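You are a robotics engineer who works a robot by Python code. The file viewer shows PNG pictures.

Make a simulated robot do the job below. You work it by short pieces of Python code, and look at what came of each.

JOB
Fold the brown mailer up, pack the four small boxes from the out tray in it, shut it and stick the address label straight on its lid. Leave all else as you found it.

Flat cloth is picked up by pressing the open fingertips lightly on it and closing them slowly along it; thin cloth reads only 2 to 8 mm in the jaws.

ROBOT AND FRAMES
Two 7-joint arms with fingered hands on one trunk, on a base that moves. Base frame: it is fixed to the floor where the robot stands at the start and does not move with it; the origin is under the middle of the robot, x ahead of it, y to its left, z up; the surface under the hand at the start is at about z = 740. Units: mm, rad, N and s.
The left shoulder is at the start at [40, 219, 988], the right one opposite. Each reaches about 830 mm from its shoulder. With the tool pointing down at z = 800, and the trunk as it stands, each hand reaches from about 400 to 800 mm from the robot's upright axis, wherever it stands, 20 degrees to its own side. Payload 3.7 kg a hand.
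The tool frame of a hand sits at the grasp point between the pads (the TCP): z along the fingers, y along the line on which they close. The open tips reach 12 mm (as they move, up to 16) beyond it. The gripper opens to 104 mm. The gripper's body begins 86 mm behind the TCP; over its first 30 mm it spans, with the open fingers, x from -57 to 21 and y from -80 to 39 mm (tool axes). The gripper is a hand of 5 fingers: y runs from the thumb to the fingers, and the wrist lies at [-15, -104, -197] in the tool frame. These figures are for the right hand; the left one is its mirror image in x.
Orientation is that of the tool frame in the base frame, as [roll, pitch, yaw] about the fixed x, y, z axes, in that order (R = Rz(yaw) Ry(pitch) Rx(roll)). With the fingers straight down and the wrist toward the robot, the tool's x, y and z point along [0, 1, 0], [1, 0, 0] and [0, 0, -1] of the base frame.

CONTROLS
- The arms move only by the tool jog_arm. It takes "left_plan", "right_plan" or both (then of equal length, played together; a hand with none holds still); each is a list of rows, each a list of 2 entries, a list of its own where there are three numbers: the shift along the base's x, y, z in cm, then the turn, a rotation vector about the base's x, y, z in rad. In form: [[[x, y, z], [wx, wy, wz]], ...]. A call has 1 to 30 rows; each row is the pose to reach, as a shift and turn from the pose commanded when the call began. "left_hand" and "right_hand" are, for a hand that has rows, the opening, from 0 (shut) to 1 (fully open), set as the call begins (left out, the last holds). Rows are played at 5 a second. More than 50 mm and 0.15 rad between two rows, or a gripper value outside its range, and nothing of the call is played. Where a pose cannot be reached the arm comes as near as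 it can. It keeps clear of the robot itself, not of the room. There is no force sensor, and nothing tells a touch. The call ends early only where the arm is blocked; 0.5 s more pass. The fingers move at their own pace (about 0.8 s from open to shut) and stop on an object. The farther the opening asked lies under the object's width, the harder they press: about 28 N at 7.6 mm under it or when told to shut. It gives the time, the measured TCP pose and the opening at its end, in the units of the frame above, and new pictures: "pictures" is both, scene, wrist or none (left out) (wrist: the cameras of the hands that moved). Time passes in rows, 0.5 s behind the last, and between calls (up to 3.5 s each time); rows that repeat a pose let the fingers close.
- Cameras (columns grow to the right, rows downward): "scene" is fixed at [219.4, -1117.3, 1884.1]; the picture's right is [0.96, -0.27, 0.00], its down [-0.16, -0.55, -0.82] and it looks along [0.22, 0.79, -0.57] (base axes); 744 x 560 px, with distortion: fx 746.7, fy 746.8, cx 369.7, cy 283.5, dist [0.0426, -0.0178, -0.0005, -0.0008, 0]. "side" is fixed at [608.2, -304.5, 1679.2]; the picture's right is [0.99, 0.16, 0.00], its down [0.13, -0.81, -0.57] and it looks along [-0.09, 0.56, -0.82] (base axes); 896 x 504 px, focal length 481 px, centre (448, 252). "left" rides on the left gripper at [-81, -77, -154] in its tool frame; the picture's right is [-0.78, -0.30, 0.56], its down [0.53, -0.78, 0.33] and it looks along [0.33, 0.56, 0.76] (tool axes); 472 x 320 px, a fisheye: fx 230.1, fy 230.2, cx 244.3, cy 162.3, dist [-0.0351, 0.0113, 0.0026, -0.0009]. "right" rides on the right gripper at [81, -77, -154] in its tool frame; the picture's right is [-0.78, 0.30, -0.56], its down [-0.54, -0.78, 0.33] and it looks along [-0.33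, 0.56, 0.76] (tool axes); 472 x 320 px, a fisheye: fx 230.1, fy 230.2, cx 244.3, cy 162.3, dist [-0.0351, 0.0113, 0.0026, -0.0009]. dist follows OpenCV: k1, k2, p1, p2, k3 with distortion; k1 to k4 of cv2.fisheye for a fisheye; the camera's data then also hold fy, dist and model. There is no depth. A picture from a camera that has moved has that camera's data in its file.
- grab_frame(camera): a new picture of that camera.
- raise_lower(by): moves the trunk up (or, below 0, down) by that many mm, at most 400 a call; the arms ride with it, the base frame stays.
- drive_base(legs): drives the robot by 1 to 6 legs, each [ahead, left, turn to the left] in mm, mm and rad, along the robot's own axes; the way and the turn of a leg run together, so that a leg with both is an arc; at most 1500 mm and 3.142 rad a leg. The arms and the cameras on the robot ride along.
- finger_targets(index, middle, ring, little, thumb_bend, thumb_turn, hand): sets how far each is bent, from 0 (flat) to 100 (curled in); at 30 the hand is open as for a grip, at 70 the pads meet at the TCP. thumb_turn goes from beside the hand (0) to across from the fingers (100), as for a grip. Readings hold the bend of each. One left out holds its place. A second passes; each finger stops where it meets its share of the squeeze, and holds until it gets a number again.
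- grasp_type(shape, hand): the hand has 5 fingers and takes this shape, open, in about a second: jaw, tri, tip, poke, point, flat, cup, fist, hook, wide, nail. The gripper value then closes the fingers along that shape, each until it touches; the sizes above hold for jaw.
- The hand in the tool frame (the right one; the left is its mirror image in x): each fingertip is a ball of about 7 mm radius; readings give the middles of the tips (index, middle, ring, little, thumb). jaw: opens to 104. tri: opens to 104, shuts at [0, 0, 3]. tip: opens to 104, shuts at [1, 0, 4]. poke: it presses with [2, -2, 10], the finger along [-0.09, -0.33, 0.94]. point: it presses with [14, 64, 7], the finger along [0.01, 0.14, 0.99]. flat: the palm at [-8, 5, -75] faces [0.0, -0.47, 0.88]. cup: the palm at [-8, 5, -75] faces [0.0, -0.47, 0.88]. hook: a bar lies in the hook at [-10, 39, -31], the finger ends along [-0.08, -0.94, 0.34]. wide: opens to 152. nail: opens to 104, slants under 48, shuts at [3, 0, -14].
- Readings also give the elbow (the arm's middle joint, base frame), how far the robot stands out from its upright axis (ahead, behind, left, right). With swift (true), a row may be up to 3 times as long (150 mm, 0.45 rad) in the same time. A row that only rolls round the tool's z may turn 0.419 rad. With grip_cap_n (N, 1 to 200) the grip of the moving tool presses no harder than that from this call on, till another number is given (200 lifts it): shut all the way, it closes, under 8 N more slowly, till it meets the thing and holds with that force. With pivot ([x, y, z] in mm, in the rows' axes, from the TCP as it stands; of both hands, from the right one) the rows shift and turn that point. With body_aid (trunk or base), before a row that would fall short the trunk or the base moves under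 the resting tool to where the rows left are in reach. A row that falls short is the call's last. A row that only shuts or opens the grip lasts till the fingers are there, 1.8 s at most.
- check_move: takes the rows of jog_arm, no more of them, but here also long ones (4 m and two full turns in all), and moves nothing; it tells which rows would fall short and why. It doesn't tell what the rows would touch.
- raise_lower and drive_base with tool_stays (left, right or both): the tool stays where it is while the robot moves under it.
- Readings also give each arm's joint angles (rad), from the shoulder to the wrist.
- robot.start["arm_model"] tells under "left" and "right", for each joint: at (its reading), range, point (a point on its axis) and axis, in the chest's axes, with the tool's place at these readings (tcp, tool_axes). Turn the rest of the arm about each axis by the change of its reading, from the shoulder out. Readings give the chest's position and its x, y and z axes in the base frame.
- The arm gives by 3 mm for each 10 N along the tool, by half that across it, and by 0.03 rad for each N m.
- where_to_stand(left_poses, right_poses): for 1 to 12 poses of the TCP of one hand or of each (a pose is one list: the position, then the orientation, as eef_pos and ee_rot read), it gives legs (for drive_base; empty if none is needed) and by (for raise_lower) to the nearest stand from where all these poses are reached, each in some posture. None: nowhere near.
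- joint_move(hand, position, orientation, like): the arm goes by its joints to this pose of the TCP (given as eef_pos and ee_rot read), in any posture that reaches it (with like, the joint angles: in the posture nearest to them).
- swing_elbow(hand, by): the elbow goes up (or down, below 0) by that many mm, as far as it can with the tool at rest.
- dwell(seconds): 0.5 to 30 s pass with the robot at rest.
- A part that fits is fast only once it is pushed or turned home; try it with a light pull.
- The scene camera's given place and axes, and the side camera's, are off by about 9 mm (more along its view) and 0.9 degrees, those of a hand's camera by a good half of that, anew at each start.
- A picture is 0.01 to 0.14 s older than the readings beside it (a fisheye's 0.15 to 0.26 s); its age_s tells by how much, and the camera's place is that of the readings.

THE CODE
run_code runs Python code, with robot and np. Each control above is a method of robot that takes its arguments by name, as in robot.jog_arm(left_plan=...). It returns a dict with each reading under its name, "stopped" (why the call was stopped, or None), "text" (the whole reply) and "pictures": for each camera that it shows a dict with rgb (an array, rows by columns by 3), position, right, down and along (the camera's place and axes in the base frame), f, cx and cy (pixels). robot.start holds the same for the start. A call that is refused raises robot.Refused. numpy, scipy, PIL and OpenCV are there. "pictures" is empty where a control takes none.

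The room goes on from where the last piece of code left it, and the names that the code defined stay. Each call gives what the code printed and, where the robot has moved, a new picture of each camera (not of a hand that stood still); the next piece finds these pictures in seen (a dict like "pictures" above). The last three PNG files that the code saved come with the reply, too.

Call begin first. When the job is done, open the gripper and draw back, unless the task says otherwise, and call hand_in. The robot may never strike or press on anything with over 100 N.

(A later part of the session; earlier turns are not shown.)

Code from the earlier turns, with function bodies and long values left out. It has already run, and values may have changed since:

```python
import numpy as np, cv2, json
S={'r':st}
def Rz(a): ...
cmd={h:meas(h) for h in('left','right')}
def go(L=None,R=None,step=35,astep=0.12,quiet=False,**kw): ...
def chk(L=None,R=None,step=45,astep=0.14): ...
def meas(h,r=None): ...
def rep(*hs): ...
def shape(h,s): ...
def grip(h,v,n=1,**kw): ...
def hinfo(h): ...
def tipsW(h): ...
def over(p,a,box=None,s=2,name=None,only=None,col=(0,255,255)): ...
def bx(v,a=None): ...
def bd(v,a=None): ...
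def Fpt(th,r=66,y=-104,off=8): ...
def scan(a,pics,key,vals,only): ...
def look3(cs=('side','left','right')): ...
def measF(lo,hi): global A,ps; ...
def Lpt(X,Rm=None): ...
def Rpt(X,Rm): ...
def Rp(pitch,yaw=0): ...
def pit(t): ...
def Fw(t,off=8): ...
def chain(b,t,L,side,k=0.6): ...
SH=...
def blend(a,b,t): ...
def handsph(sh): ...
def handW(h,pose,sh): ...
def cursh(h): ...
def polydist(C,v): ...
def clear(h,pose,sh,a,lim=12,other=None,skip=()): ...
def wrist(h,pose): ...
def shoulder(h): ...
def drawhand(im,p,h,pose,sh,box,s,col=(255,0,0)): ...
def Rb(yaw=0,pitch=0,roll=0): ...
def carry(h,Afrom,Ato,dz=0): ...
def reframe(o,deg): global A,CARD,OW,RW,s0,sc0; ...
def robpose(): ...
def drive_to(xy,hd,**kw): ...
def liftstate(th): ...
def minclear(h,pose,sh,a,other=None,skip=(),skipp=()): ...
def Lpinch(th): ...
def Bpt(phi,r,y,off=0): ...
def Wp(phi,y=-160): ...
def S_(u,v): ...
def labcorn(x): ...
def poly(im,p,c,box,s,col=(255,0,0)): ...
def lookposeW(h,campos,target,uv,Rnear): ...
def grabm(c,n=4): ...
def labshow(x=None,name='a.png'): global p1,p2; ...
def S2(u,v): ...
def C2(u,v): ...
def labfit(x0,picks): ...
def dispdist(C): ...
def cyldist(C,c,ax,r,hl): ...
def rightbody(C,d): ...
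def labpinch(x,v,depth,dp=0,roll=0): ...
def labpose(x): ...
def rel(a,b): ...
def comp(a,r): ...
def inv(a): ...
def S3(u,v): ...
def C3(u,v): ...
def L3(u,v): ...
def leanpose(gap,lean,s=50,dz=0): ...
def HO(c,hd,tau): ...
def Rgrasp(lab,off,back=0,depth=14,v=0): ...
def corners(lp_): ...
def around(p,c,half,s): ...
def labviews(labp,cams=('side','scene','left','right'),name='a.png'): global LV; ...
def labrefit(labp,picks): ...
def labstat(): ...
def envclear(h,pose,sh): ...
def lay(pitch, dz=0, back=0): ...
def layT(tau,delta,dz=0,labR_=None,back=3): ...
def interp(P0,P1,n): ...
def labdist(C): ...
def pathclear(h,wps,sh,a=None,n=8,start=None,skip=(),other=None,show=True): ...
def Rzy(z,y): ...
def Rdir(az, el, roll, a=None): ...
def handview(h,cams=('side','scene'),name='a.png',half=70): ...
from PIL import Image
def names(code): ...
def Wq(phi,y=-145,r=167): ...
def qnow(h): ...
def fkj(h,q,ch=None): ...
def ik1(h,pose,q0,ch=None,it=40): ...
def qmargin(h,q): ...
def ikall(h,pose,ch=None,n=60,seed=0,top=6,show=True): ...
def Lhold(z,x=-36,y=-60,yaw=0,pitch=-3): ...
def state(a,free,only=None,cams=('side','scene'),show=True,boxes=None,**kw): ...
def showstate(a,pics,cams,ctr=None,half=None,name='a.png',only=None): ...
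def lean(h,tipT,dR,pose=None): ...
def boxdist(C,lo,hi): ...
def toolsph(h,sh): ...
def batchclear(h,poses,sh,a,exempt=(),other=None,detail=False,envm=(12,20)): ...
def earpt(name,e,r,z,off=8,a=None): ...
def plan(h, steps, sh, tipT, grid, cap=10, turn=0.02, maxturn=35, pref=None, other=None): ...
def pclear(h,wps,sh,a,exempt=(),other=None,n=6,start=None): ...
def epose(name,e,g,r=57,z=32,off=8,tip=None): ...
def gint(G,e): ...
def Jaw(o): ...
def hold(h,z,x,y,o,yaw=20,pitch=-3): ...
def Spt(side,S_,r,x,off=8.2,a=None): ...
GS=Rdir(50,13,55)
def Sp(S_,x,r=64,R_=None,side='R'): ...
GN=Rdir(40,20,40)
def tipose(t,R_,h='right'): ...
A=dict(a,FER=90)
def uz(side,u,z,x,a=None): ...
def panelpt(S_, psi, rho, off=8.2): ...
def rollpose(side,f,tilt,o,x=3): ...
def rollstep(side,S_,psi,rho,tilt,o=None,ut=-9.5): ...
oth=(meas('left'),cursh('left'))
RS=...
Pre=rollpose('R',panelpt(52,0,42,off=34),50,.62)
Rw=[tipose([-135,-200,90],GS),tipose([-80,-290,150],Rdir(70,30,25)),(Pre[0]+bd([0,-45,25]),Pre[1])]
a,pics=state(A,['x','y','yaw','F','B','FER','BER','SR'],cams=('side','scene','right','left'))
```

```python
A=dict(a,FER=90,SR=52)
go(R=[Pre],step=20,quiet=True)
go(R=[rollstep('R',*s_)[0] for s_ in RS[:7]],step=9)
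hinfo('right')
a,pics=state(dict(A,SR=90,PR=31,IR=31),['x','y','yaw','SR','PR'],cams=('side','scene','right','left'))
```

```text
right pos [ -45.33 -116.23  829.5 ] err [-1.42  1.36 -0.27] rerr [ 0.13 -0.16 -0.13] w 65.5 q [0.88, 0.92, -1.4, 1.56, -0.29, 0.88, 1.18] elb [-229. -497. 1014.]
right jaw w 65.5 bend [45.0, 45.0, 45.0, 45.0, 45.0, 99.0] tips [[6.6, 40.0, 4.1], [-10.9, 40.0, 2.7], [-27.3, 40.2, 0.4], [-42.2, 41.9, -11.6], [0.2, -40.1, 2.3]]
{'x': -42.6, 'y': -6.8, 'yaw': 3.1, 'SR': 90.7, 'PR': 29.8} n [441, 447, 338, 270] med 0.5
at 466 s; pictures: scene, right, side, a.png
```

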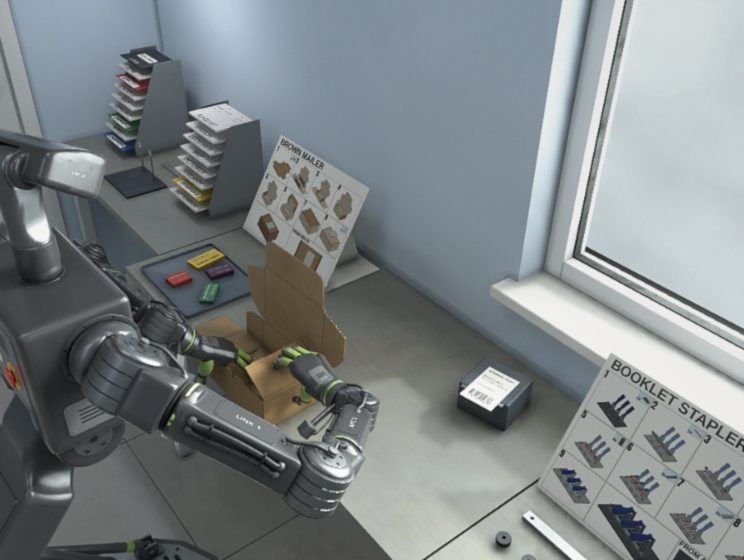

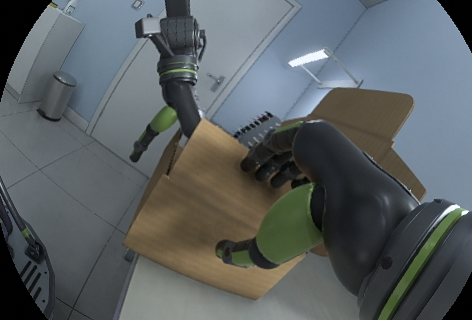

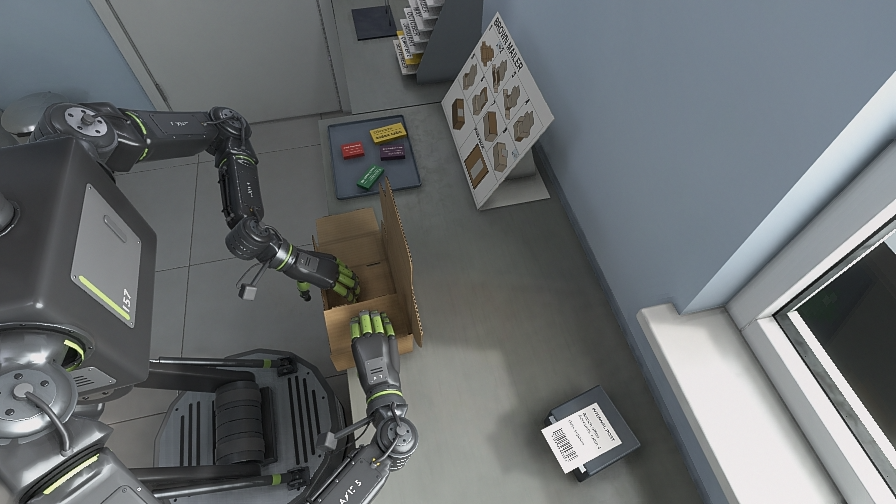

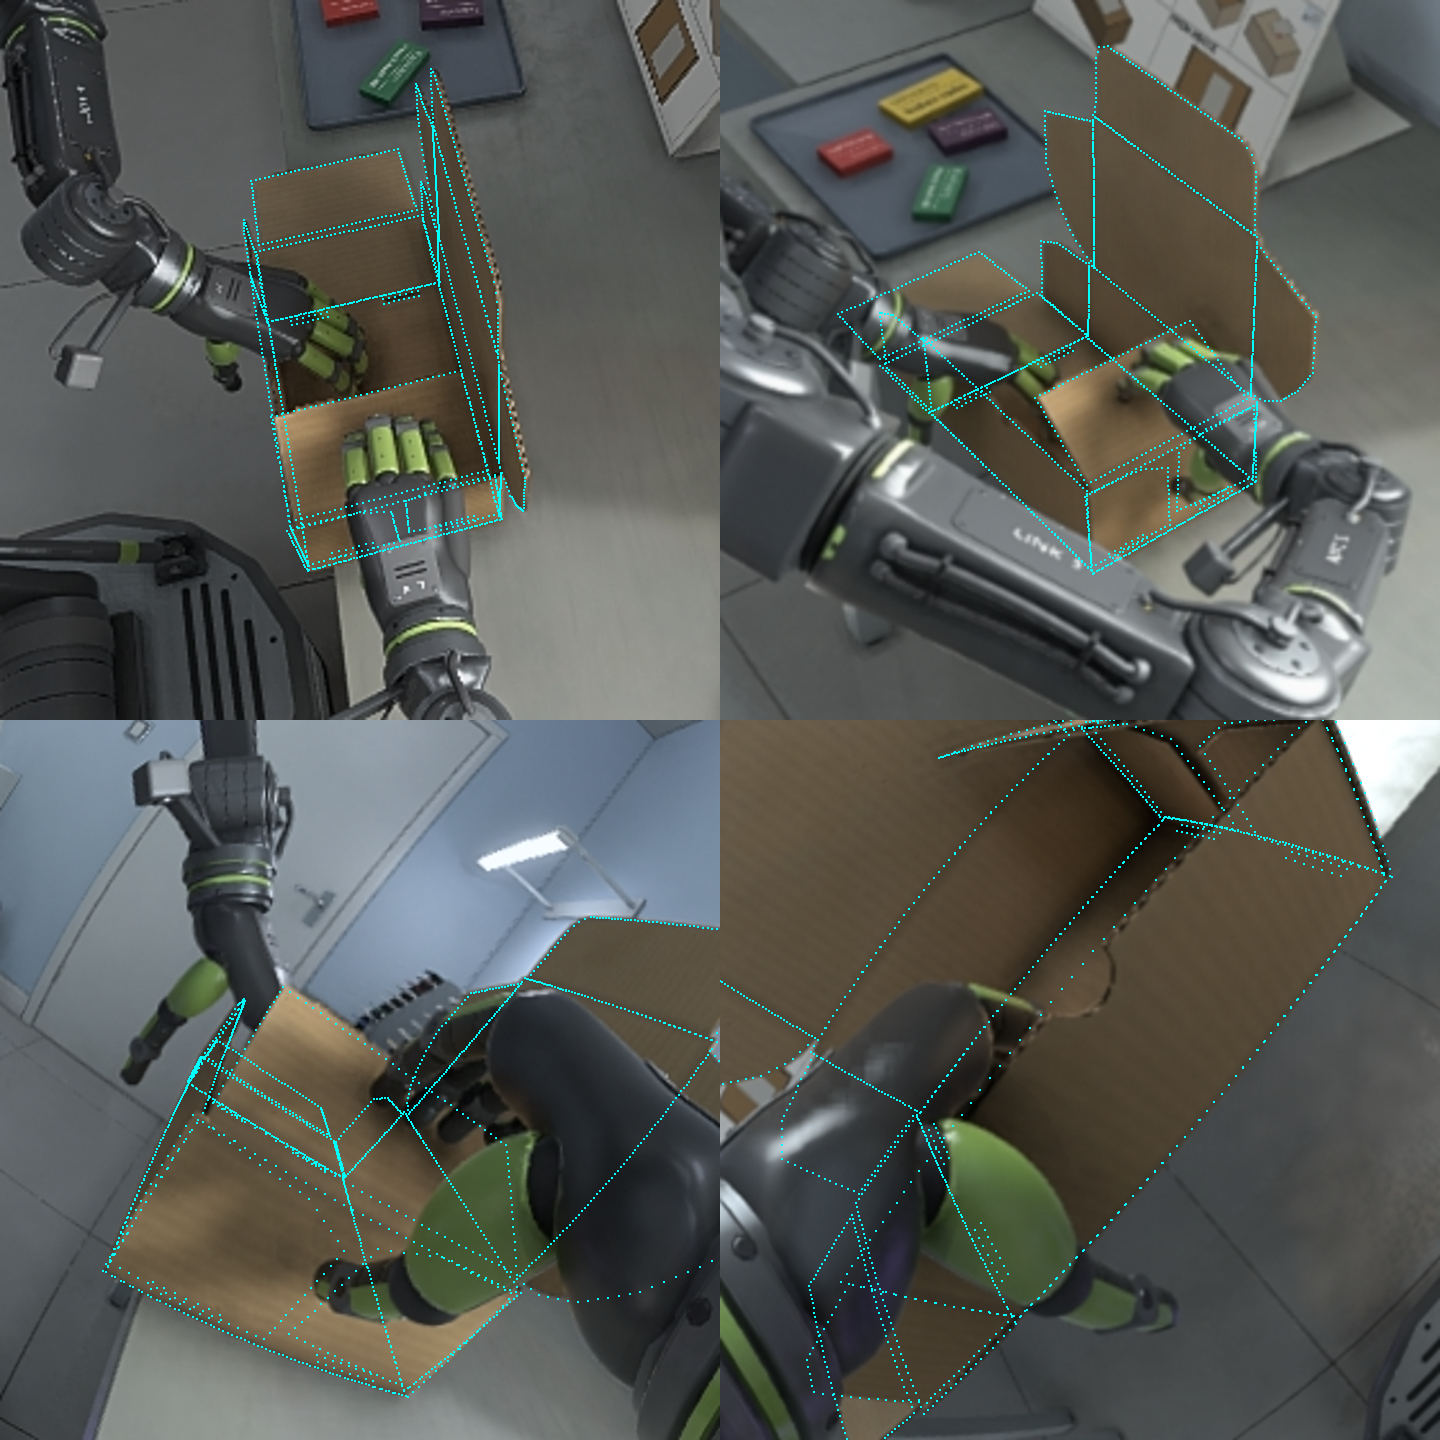

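```python
A=dict(a,SR=90)
curo={'left':0.85,'right':0.62}
def boxc(X,a=None):
    a=A if a is None else a
    return (np.array(X)-bx([0,0,0],a))@Rz(a['yaw'])
def rollgo(side,s_,ut=-9.5,step=14):
    h='right' if side=='R' else 'left'
    P_,o,f=rollstep(side,*s_,ut=ut)
    kw={}
    if abs(o-curo[h])>=0.032: kw={('rg' if side=='R' else 'lg'):o}; curo[h]=o
    else: P_=rollpose(side,f,s_[3],curo[h])
    go(**{('R' if side=='R' else 'L'):[P_]},step=step,astep=0.14,quiet=True,**kw)
    T_=boxc(tipsW(h)); T_[:,1]=118.3-abs(T_[:,1])
    print(s_[:4],'o %.2f'%curo[h],'plan f',f.round(1),'mid',T_[1,1:].round(1),'thumb',T_[4,1:].round(1),'err',((meas(h)[0]-cmd[h][0])@Rz(A['yaw'])).round(1),'w',S['r'][h+'_grip_width'])
for s_ in [(90,76,44,42,None),(90,90,44,35,None),(90,100,44,29,None),(90,110,44,23,None),(90,120,44,17,None)]: rollgo('R',s_)
a,pics=state(dict(A,SR=90,PR=60,IR=60),['x','y','yaw','SR','PR'],cams=('side','scene','right','left'))
```

```text
(90, 76, 44, 42) o 0.57 plan f [ 45.3 103.6] mid [ 41.8 100.5] thumb [-3.1 60.3] err [ 1.   0.7 -1.6] w 47.1
(90, 90, 44, 35) o 0.57 plan f [49.3 92.6] mid [46.1 94.1] thumb [-4.8 58.9] err [0.3 2.2 3.8] w 48.4
(90, 100, 44, 29) o 0.52 plan f [50.5 84.4] mid [52.2 88.2] thumb [-6.2 55.2] err [-0.9  2.9  2.2] w 51.6
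(90, 110, 44, 23) o 0.48 plan f [50.3 76.1] mid [54.  79.2] thumb [-5.6 53.9] err [-0.9  1.5  1.7] w 48.8
(90, 120, 44, 17) o 0.44 plan f [48.7 68. ] mid [51.8 70.1] thumb [-3.9 53.4] err [-1.9  2.4  1.5] w 43.6
{'x': -41.9, 'y': -5.9, 'yaw': 3.2, 'SR': 91.5, 'PR': 59.0} n [513, 264, 442, 223] med 0.51
at 469 s; pictures: scene, right, side, a.png
```

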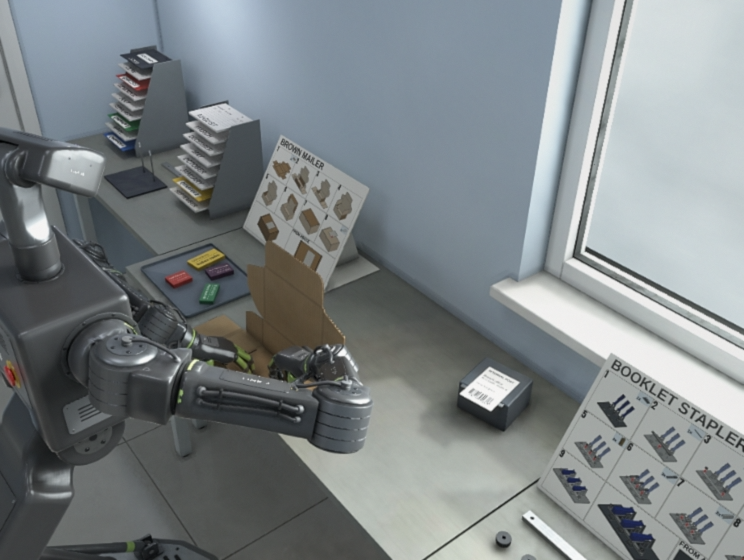

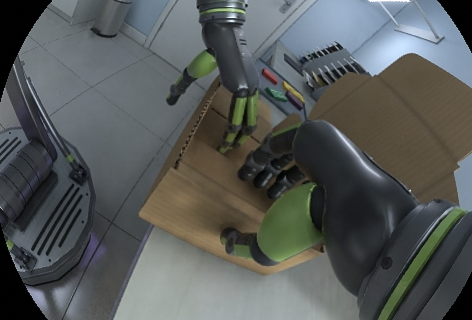

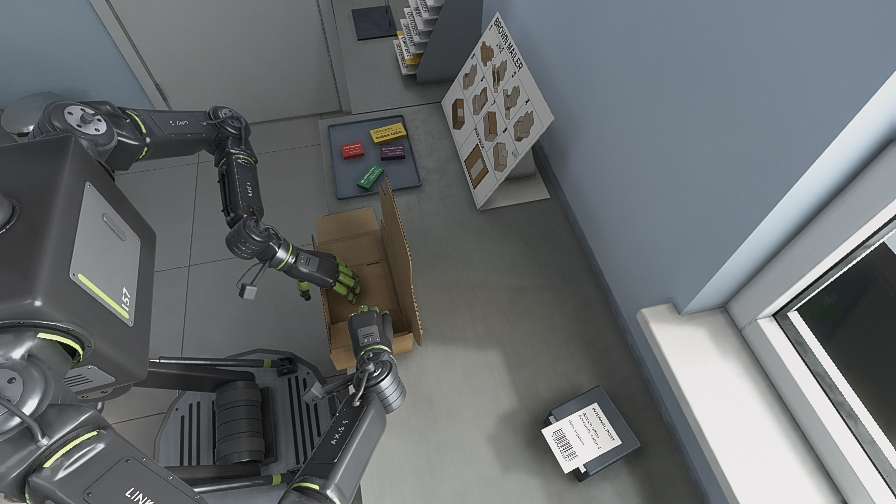

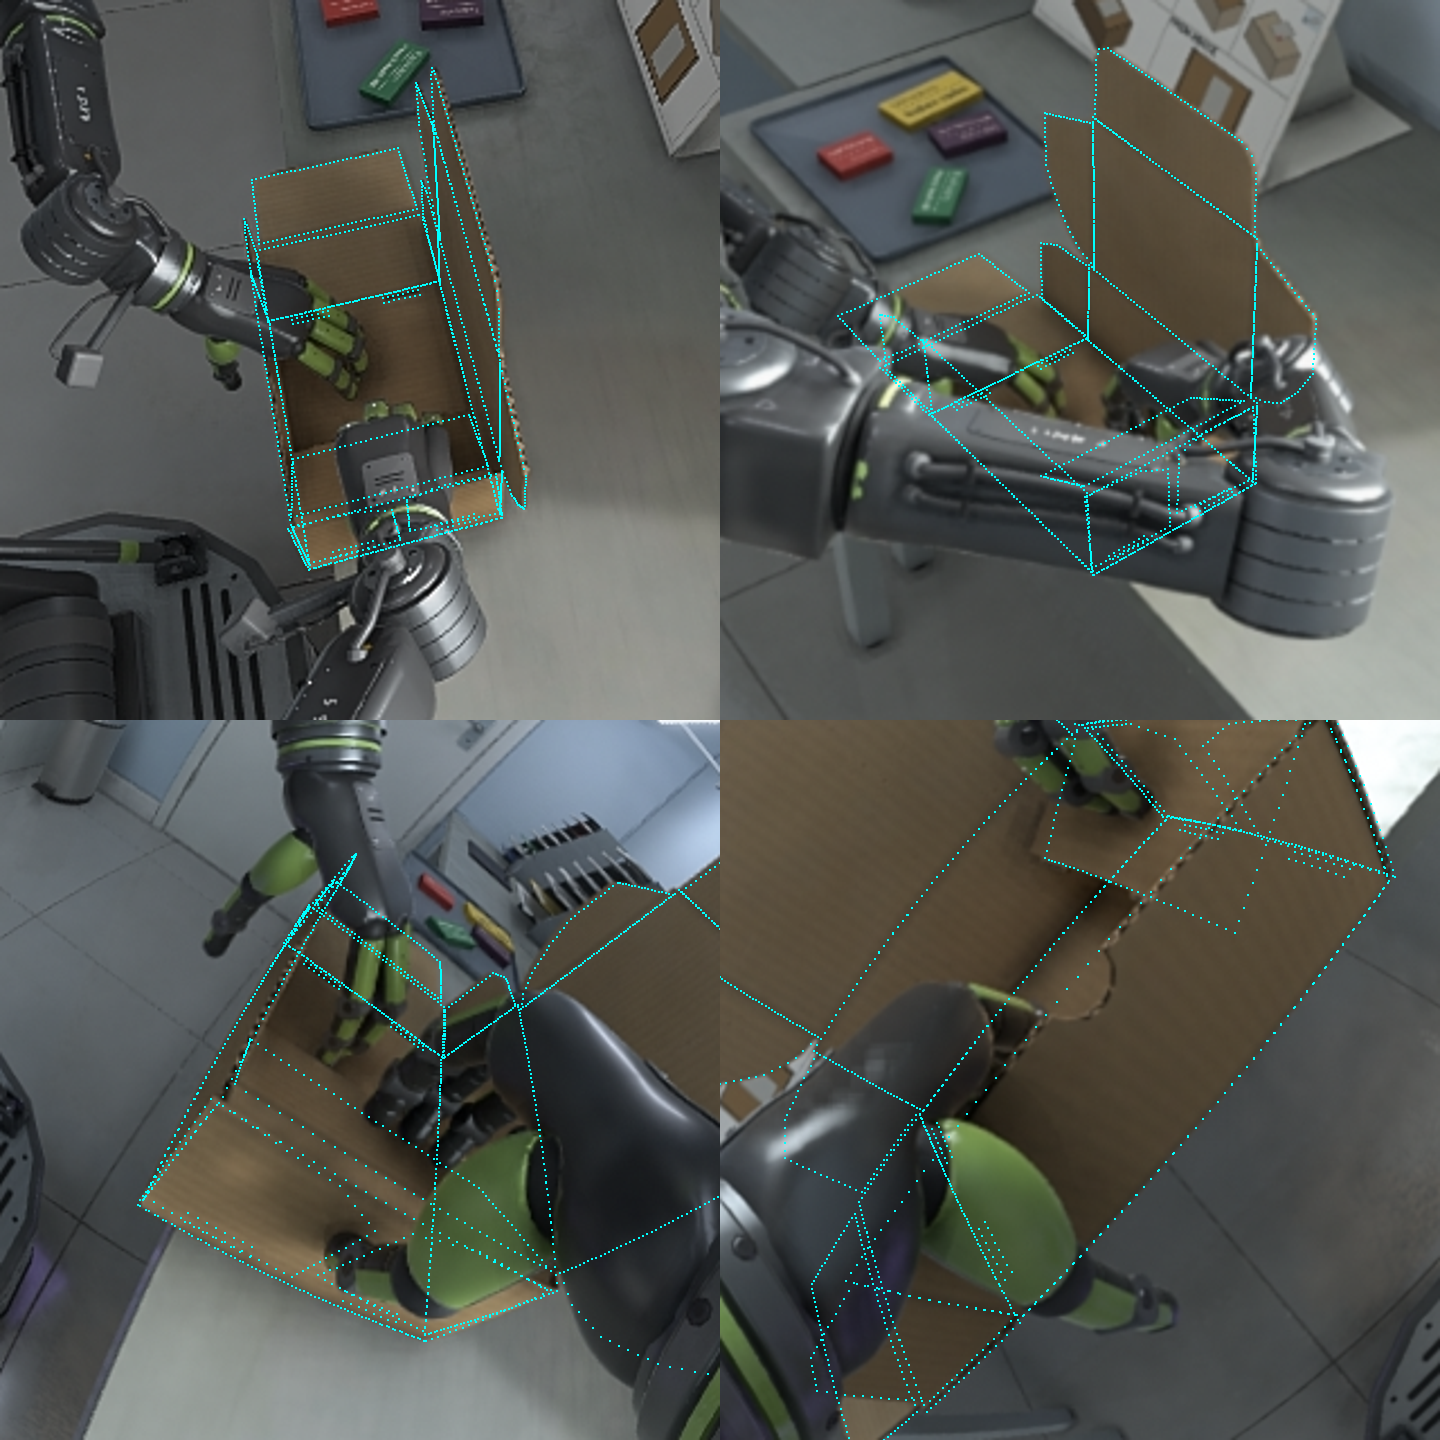

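```python
A=dict(a,SR=90)
for s_ in [(90,130,44,11,None),(90,140,44,6,None),(90,150,44,2,None),(90,160,45,0,None)]: rollgo('R',s_,ut=-9)
a,pics=state(dict(A,SR=90,PR=80,IR=80),['x','y','yaw','SR','IR'],cams=('side','scene','right','left'))
rep()
```

```text
(90, 130, 44, 11) o 0.39 plan f [45.8 60.3] mid [49.7 64.1] thumb [-5.9 54.2] err [-0.2  2.3  3.7] w 42.1
(90, 140, 44, 6) o 0.35 plan f [41.6 53.2] mid [48.  55.9] thumb [-5.  50.9] err [-0.8  2.7  1.9] w 38.3
(90, 150, 44, 2) o 0.29 plan f [36.3 47. ] mid [36.4 51.3] thumb [-6.6 51. ] err [-1.  -0.8  3.2] w 32.8
(90, 160, 45, 0) o 0.24 plan f [30.5 40.9] mid [26.7 45.4] thumb [-4.9 46.7] err [-0.4 -2.3  3. ] w 24.3
{'x': -42.0, 'y': -6.0, 'yaw': 3.1, 'SR': 92.9, 'IR': 82.5} n [445, 368, 306, 227] med 0.48
left pos [-111.93   38.18  750.5 ] err [1.89 0.35 8.69] rerr [-0.25 -2.1   0.67] w 88.1 q [0.72, 0.72, -1.52, 2.24, 0.06, -1.28, 1.25] elb [-269.  379.  960.]
right pos [ -44.3  -115.56  788.9 ] err [-0.32 -2.37  2.98] rerr [-0.37 -0.14  0.03] w 24.3 q [1.65, 0.66, -2.22, 1.78, -1.02, 0.46, 2.21] elb [-132. -433. 1155.]
at 472 s; pictures: scene, right, side, a.png
```

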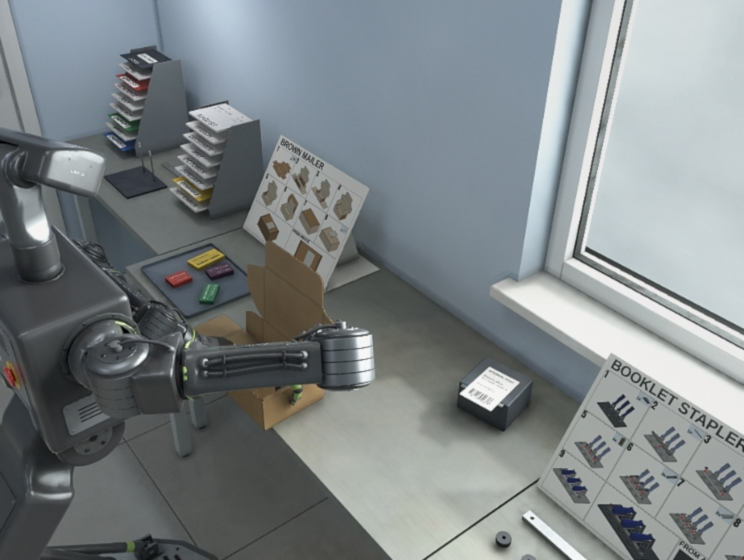

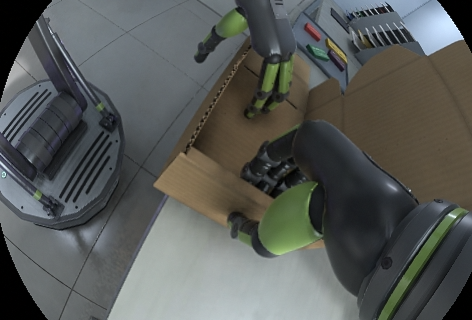

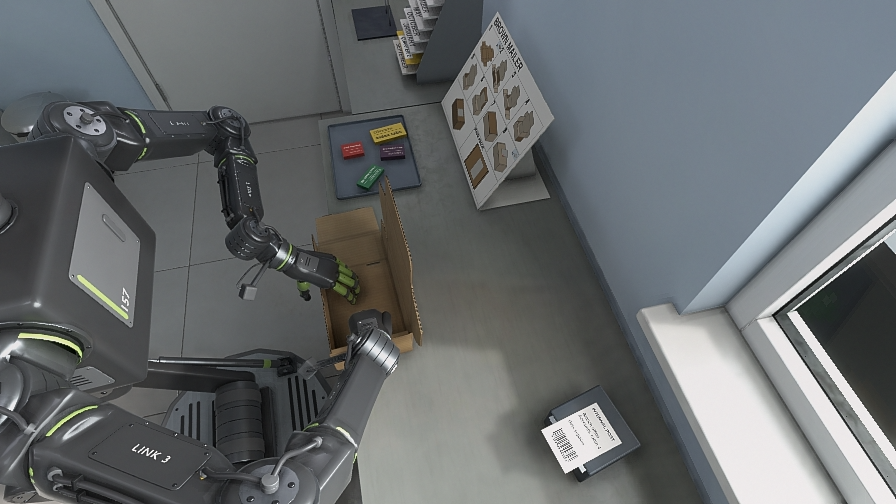

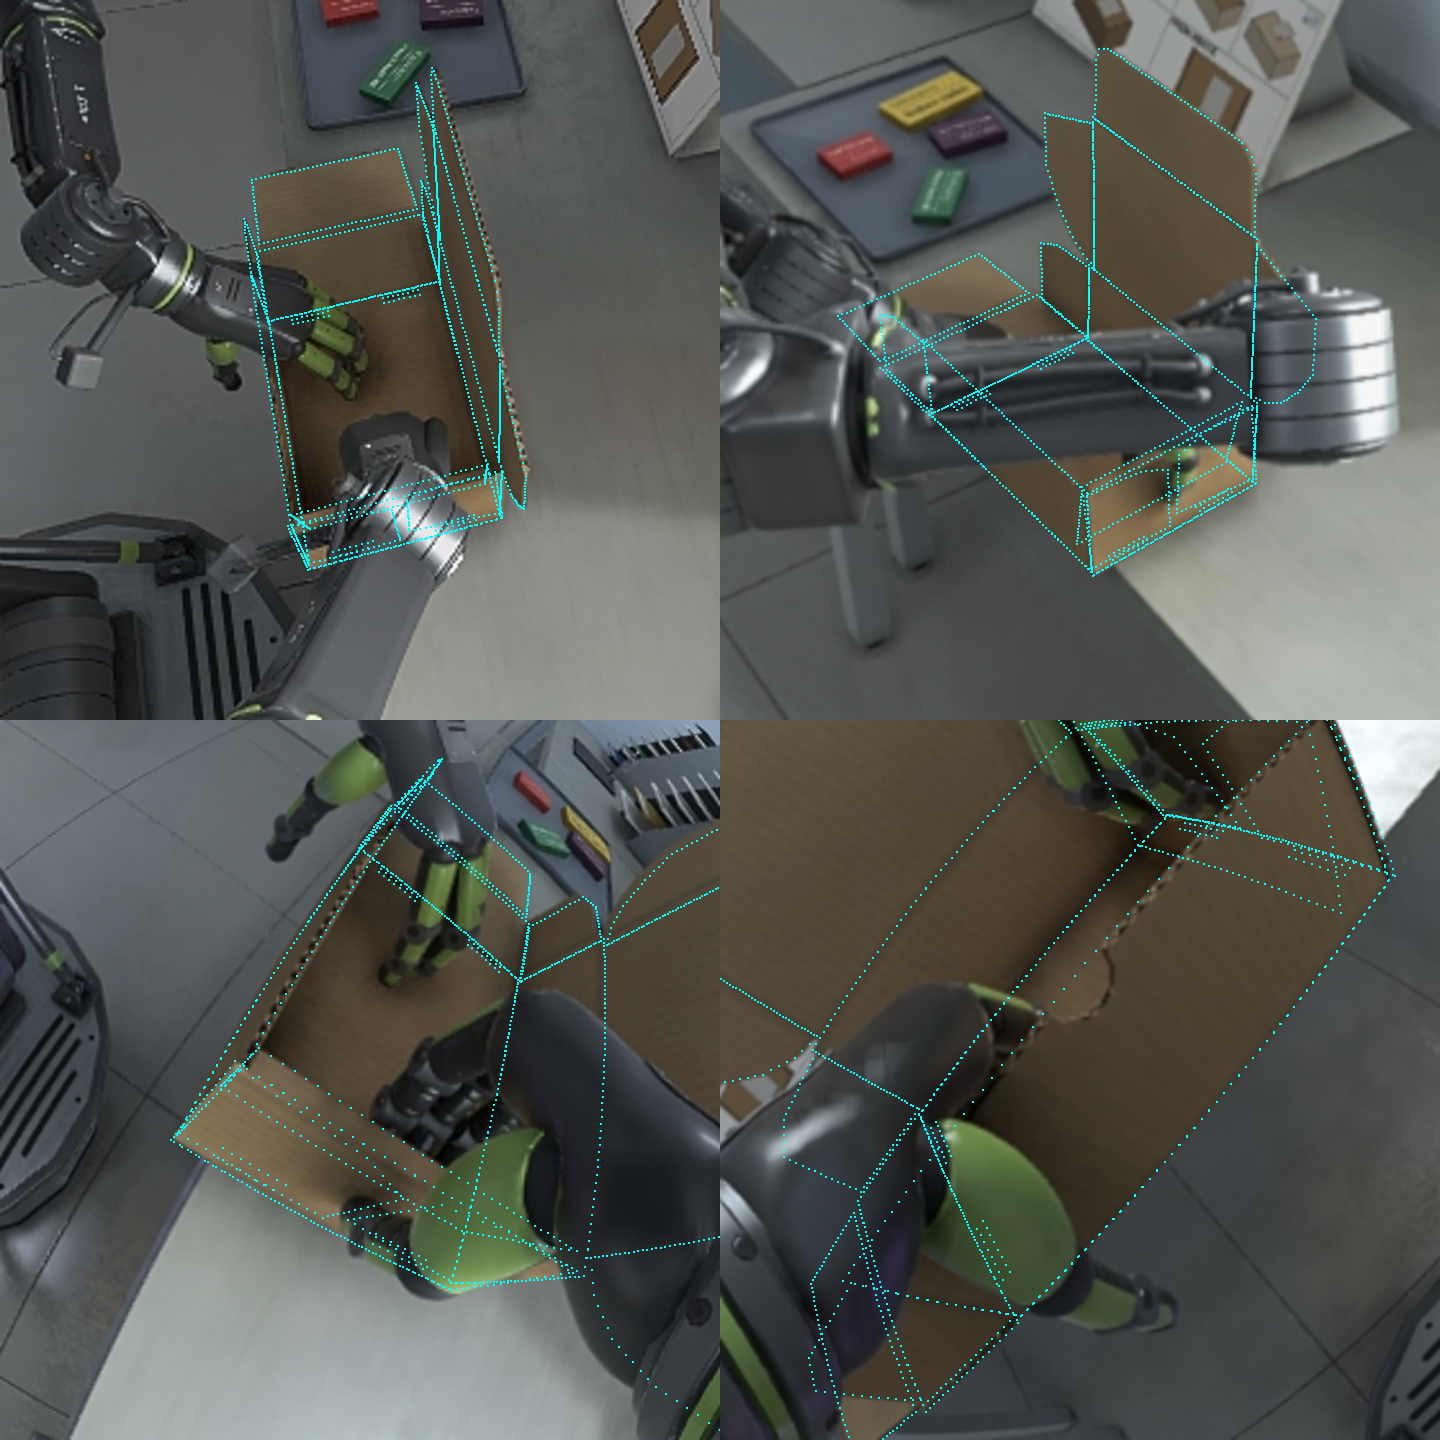

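```python
for s_ in [(90,170,46,0,None),(90,180,47,0,None)]: rollgo('R',s_,ut=-8)
hinfo('right')
grip('right',0,2); curo['right']=0
hinfo('right')
T_=boxc(tipsW('right')); T_[:,1]=118.3-abs(T_[:,1]); print(T_)
rep()
a,pics=state(dict(A,SR=90,PR=90,IR=90),['x','y','yaw','SR'],cams=('side','scene','right','left'))
```

```text
(90, 170, 46, 0) o 0.16 plan f [23.5 35.9] mid [17.8 42.7] thumb [-4.6 43.3] err [-0.8 -2.9  3.3] w 20.1
(90, 180, 47, 0) o 0.08 plan f [15.7 32.1] mid [15.2 42.8] thumb [-3.9 43.9] err [-0.2 -0.3  7.5] w 16.6
right jaw w 16.6 bend [70.0, 69.0, 67.0, 65.0, 65.0, 100.0] tips [[5.2, 9.5, 1.7], [-11.4, 11.2, 0.9], [-27.0, 11.4, -1.1], [-43.1, 14.3, -12.3], [-0.6, -7.9, -0.3]]
right jaw w 16.5 bend [70.0, 69.0, 68.0, 65.0, 65.0, 100.0] tips [[5.2, 9.5, 1.7], [-11.4, 11.2, 0.9], [-26.9, 10.7, -0.8], [-43.1, 14.3, -12.3], [-0.6, -7.9, -0.3]]
[[-13.47  13.63  41.83]
 [  3.12  15.39  42.72]
 [ 18.61  14.96  44.51]
 [ 34.72  18.66  56.09]
 [ -7.63  -3.74  43.94]]
left pos [-112.12   37.71  750.  ] err [ 1.7  -0.11  8.19] rerr [-0.16 -2.19  0.61] w 88.7 q [0.72, 0.72, -1.52, 2.24, 0.05, -1.28, 1.25] elb [-269.  379.  960.]
right pos [ -43.84 -120.28  784.6 ] err [-0.24 -0.2   7.5 ] rerr [-0.24 -0.36  0.2 ] w 16.5 q [1.63, 0.68, -2.22, 1.78, -1.02, 0.46, 2.18] elb [-138. -437. 1147.]
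{'x': -41.9, 'y': -5.0, 'yaw': 3.1, 'SR': 92.2} n [471, 349, 365, 235] med 0.46
at 474 s; pictures: scene, right, side, a.png
```

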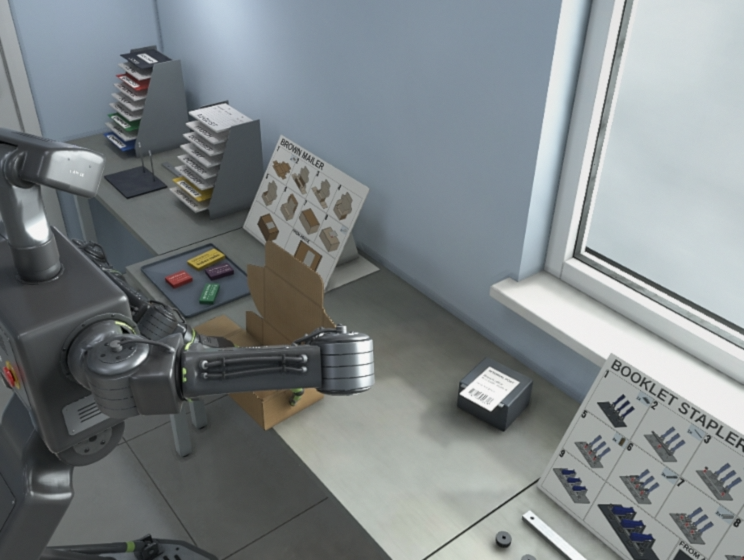

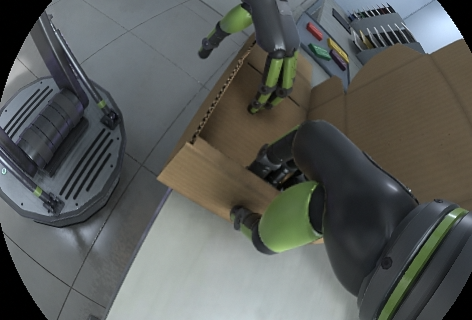

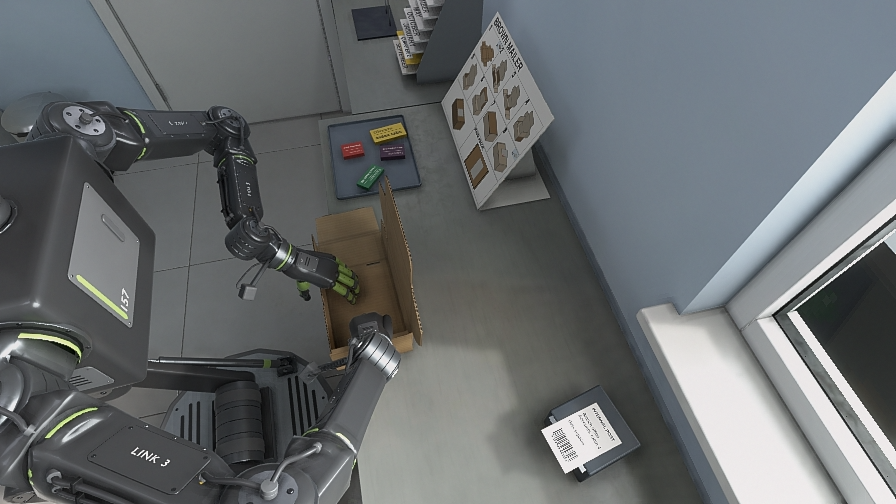

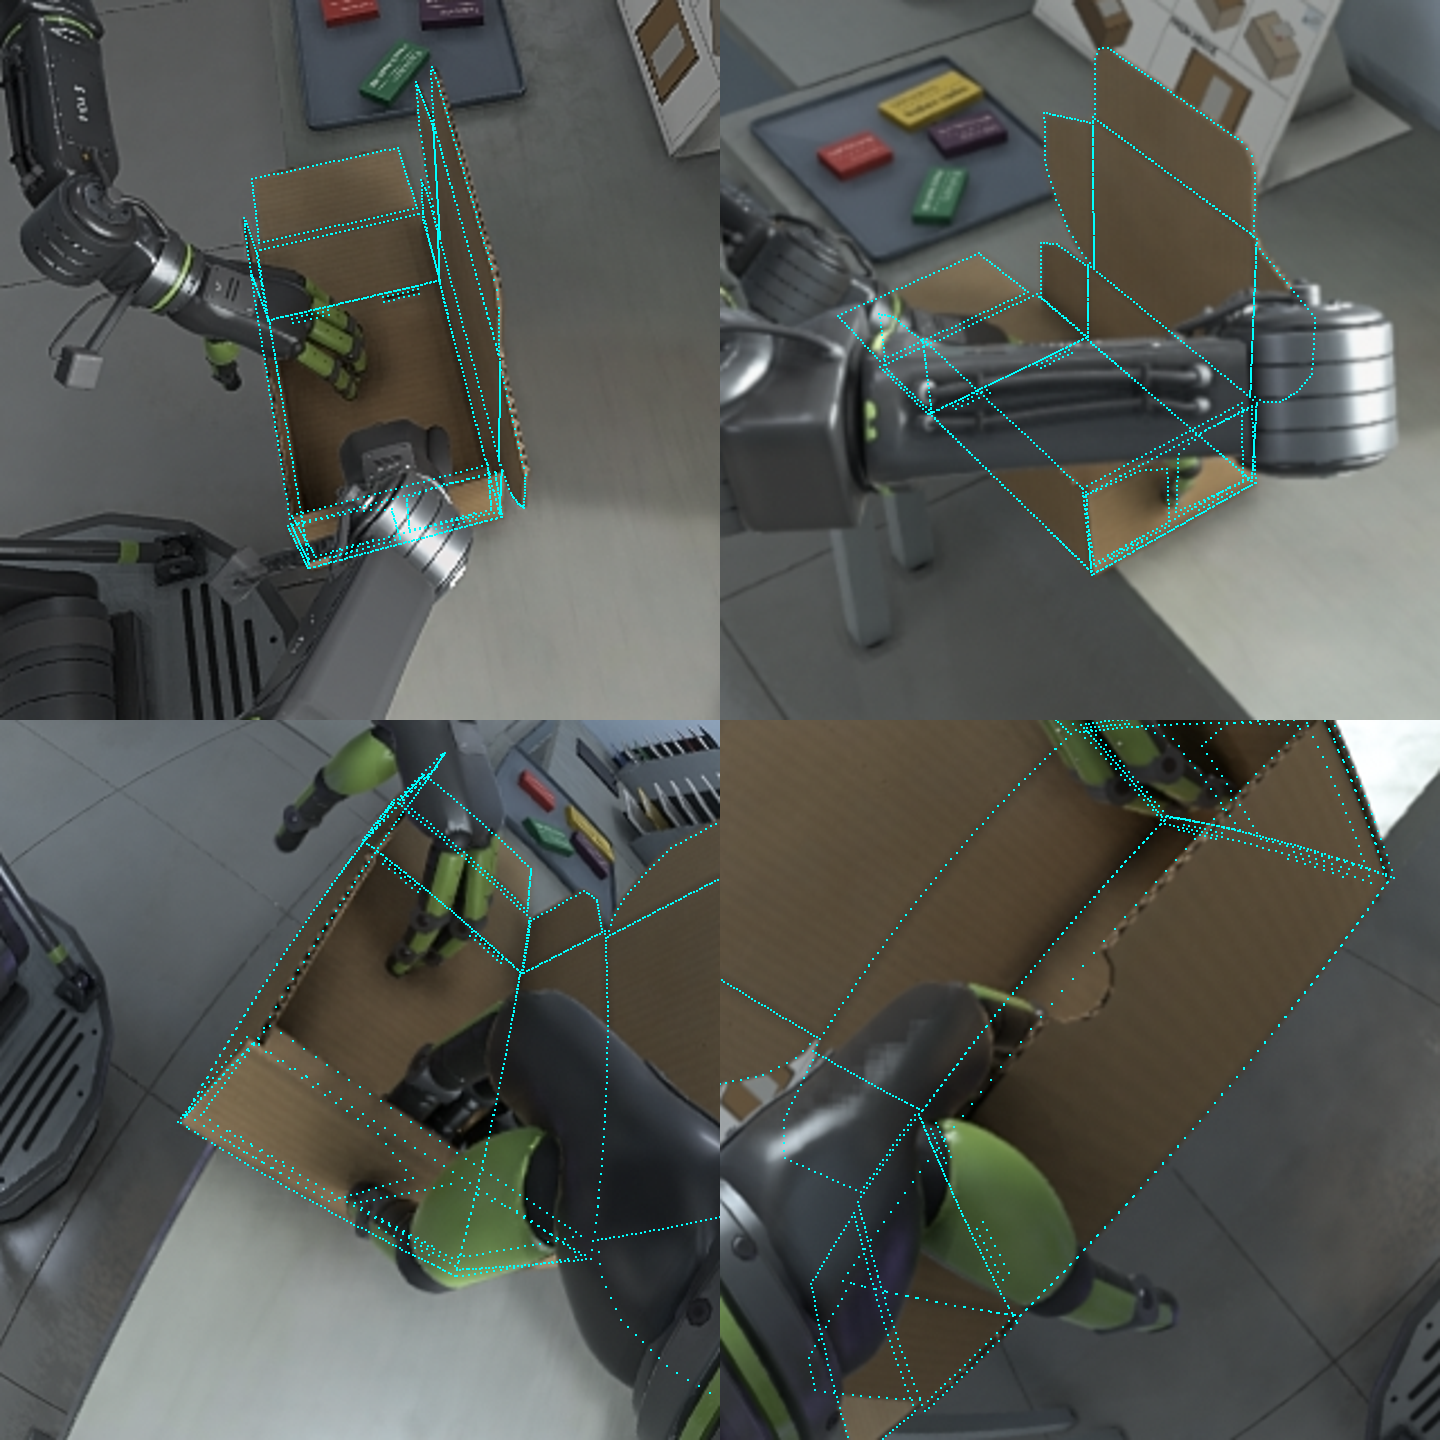

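```python
go(R=[cmd['right'][0]+np.array([0,0,4.])],quiet=True)
grip('right',0.3,3); curo['right']=0.3
hinfo('right')
T_=boxc(tipsW('right')); T_[:,1]=118.3-abs(T_[:,1]); print(T_)
a,pics=state(dict(a,SR=90,PR=90,IR=90),['x','y','yaw','SR'],cams=('side','scene','right','left'))
```

```text
right jaw w 32.4 bend [58.0, 57.0, 58.0, 58.0, 57.0, 100.0] tips [[5.6, 23.3, 3.7], [-10.4, 22.4, 3.7], [-27.1, 23.0, 0.2], [-43.1, 25.1, -12.5], [-0.2, -24.1, 2.9]]
[[-14.17  29.75  36.86]
 [  1.83  28.92  36.93]
 [ 18.51  29.6   40.49]
 [ 34.45  31.78  53.26]
 [ -8.16 -17.62  37.72]]
{'x': -42.1, 'y': -5.8, 'yaw': 3.2, 'SR': 91.5} n [443, 347, 383, 223] med 0.47
at 477 s; pictures: scene, right, side, a.png
```

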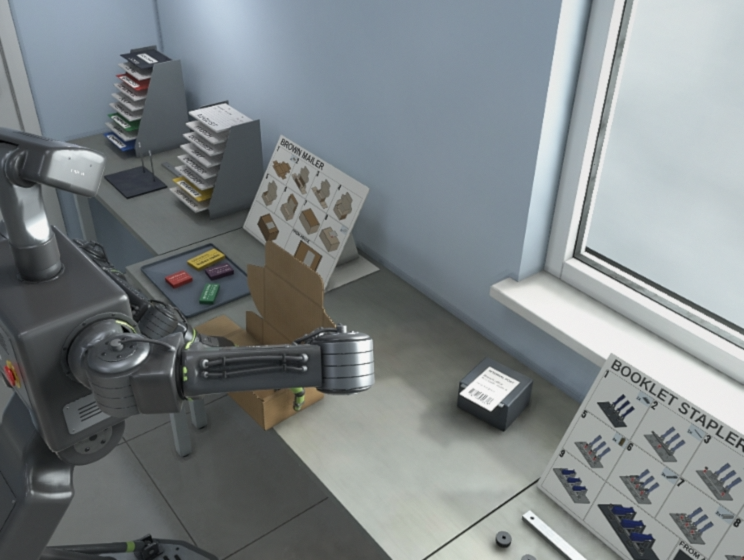

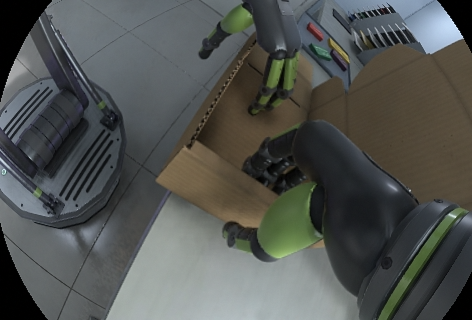

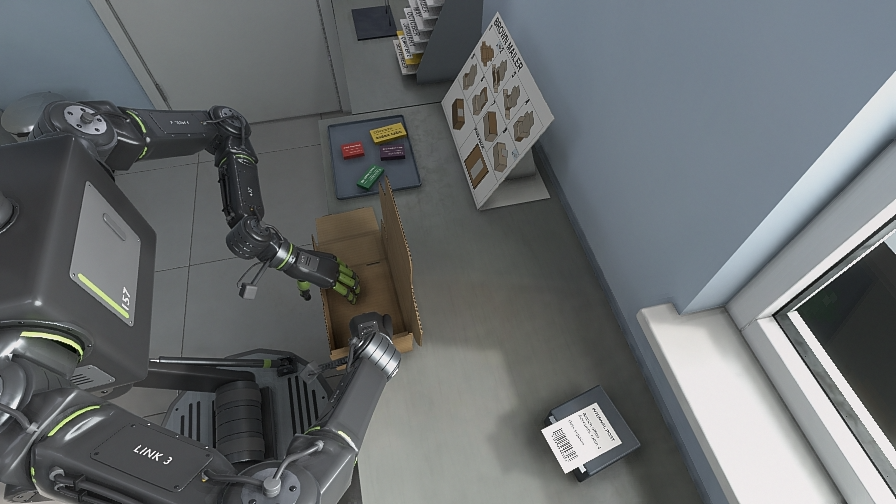

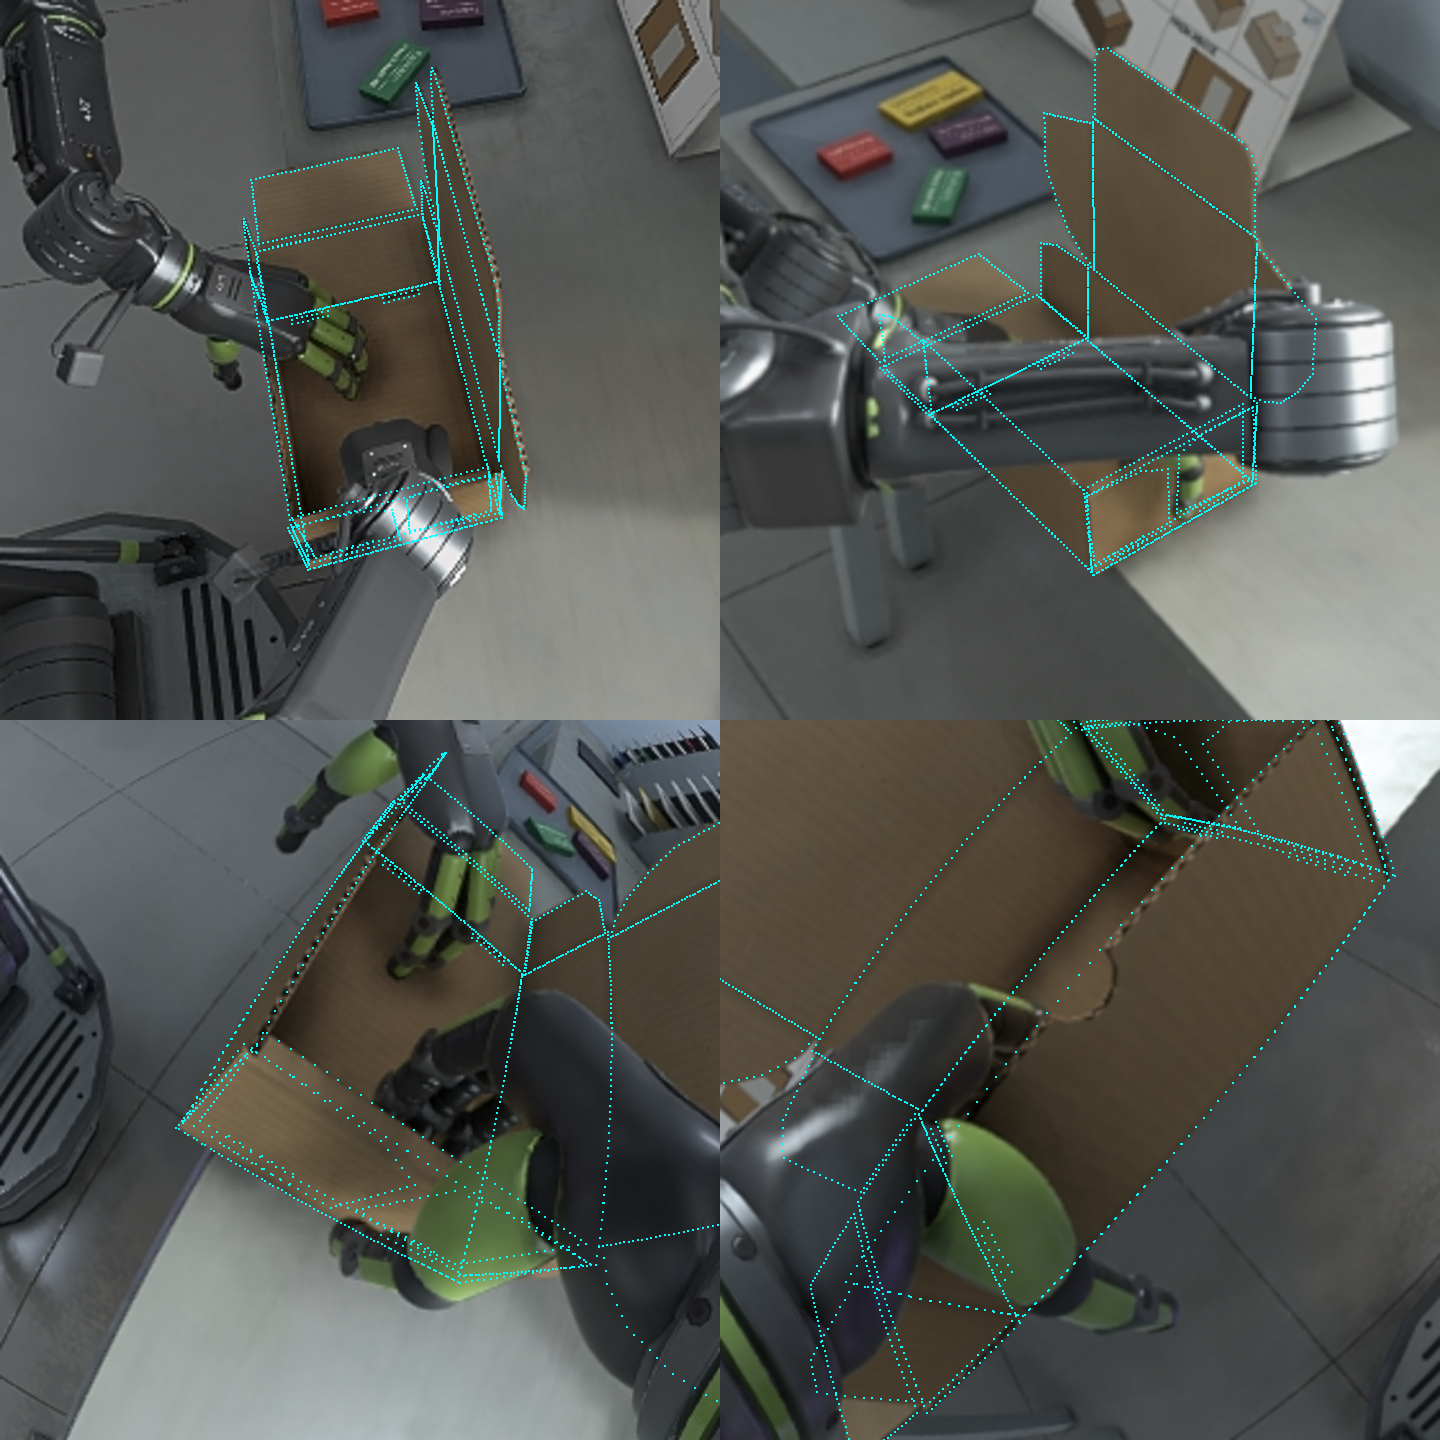

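```python
A=dict(a)
grip('right',0.6,2); curo['right']=0.6
p0,R0=cmd['right']
Rw=[(p0+np.array([0,0,75.]),R0),(bx([-30,-230,190]),Rdir(70,55,0))]
pclear('right',Rw,Jaw(.6),A,other=(meas('left'),cursh('left')))
go(R=Rw,step=25)
A,pics=state(A,['x','y','yaw','F','B','SR'],cams=('side','scene','right','left'))
def crop(p_,box,s=6,name=None):
    im=Image.fromarray(p_['rgb']).crop(box); im=im.resize((int(im.width*s),int(im.height*s)),Image.LANCZOS)
    if name: im.save(name)
    return im
crop(pics[3],(200,0,400,130),7,'b.png')
```

```text
wp 0 24 PR-th2;  wp 1 42 IR-mid3;
right pos [ -60.45 -236.14  930.5 ] err [-1.26  0.95 -0.5 ] rerr [-0.41 -0.12 -0.12] w 62.4 q [1.44, 1.47, -1.81, 2.02, -0.27, 0.61, 1.44] elb [-339. -574. 1135.]
{'x': -41.0, 'y': -5.7, 'yaw': 3.3, 'F': 91.8, 'B': 85.5, 'SR': 88.8} n [516, 520, 529, 216] med 0.53
at 481 s; pictures: scene, right, side, a.png, b.png
```

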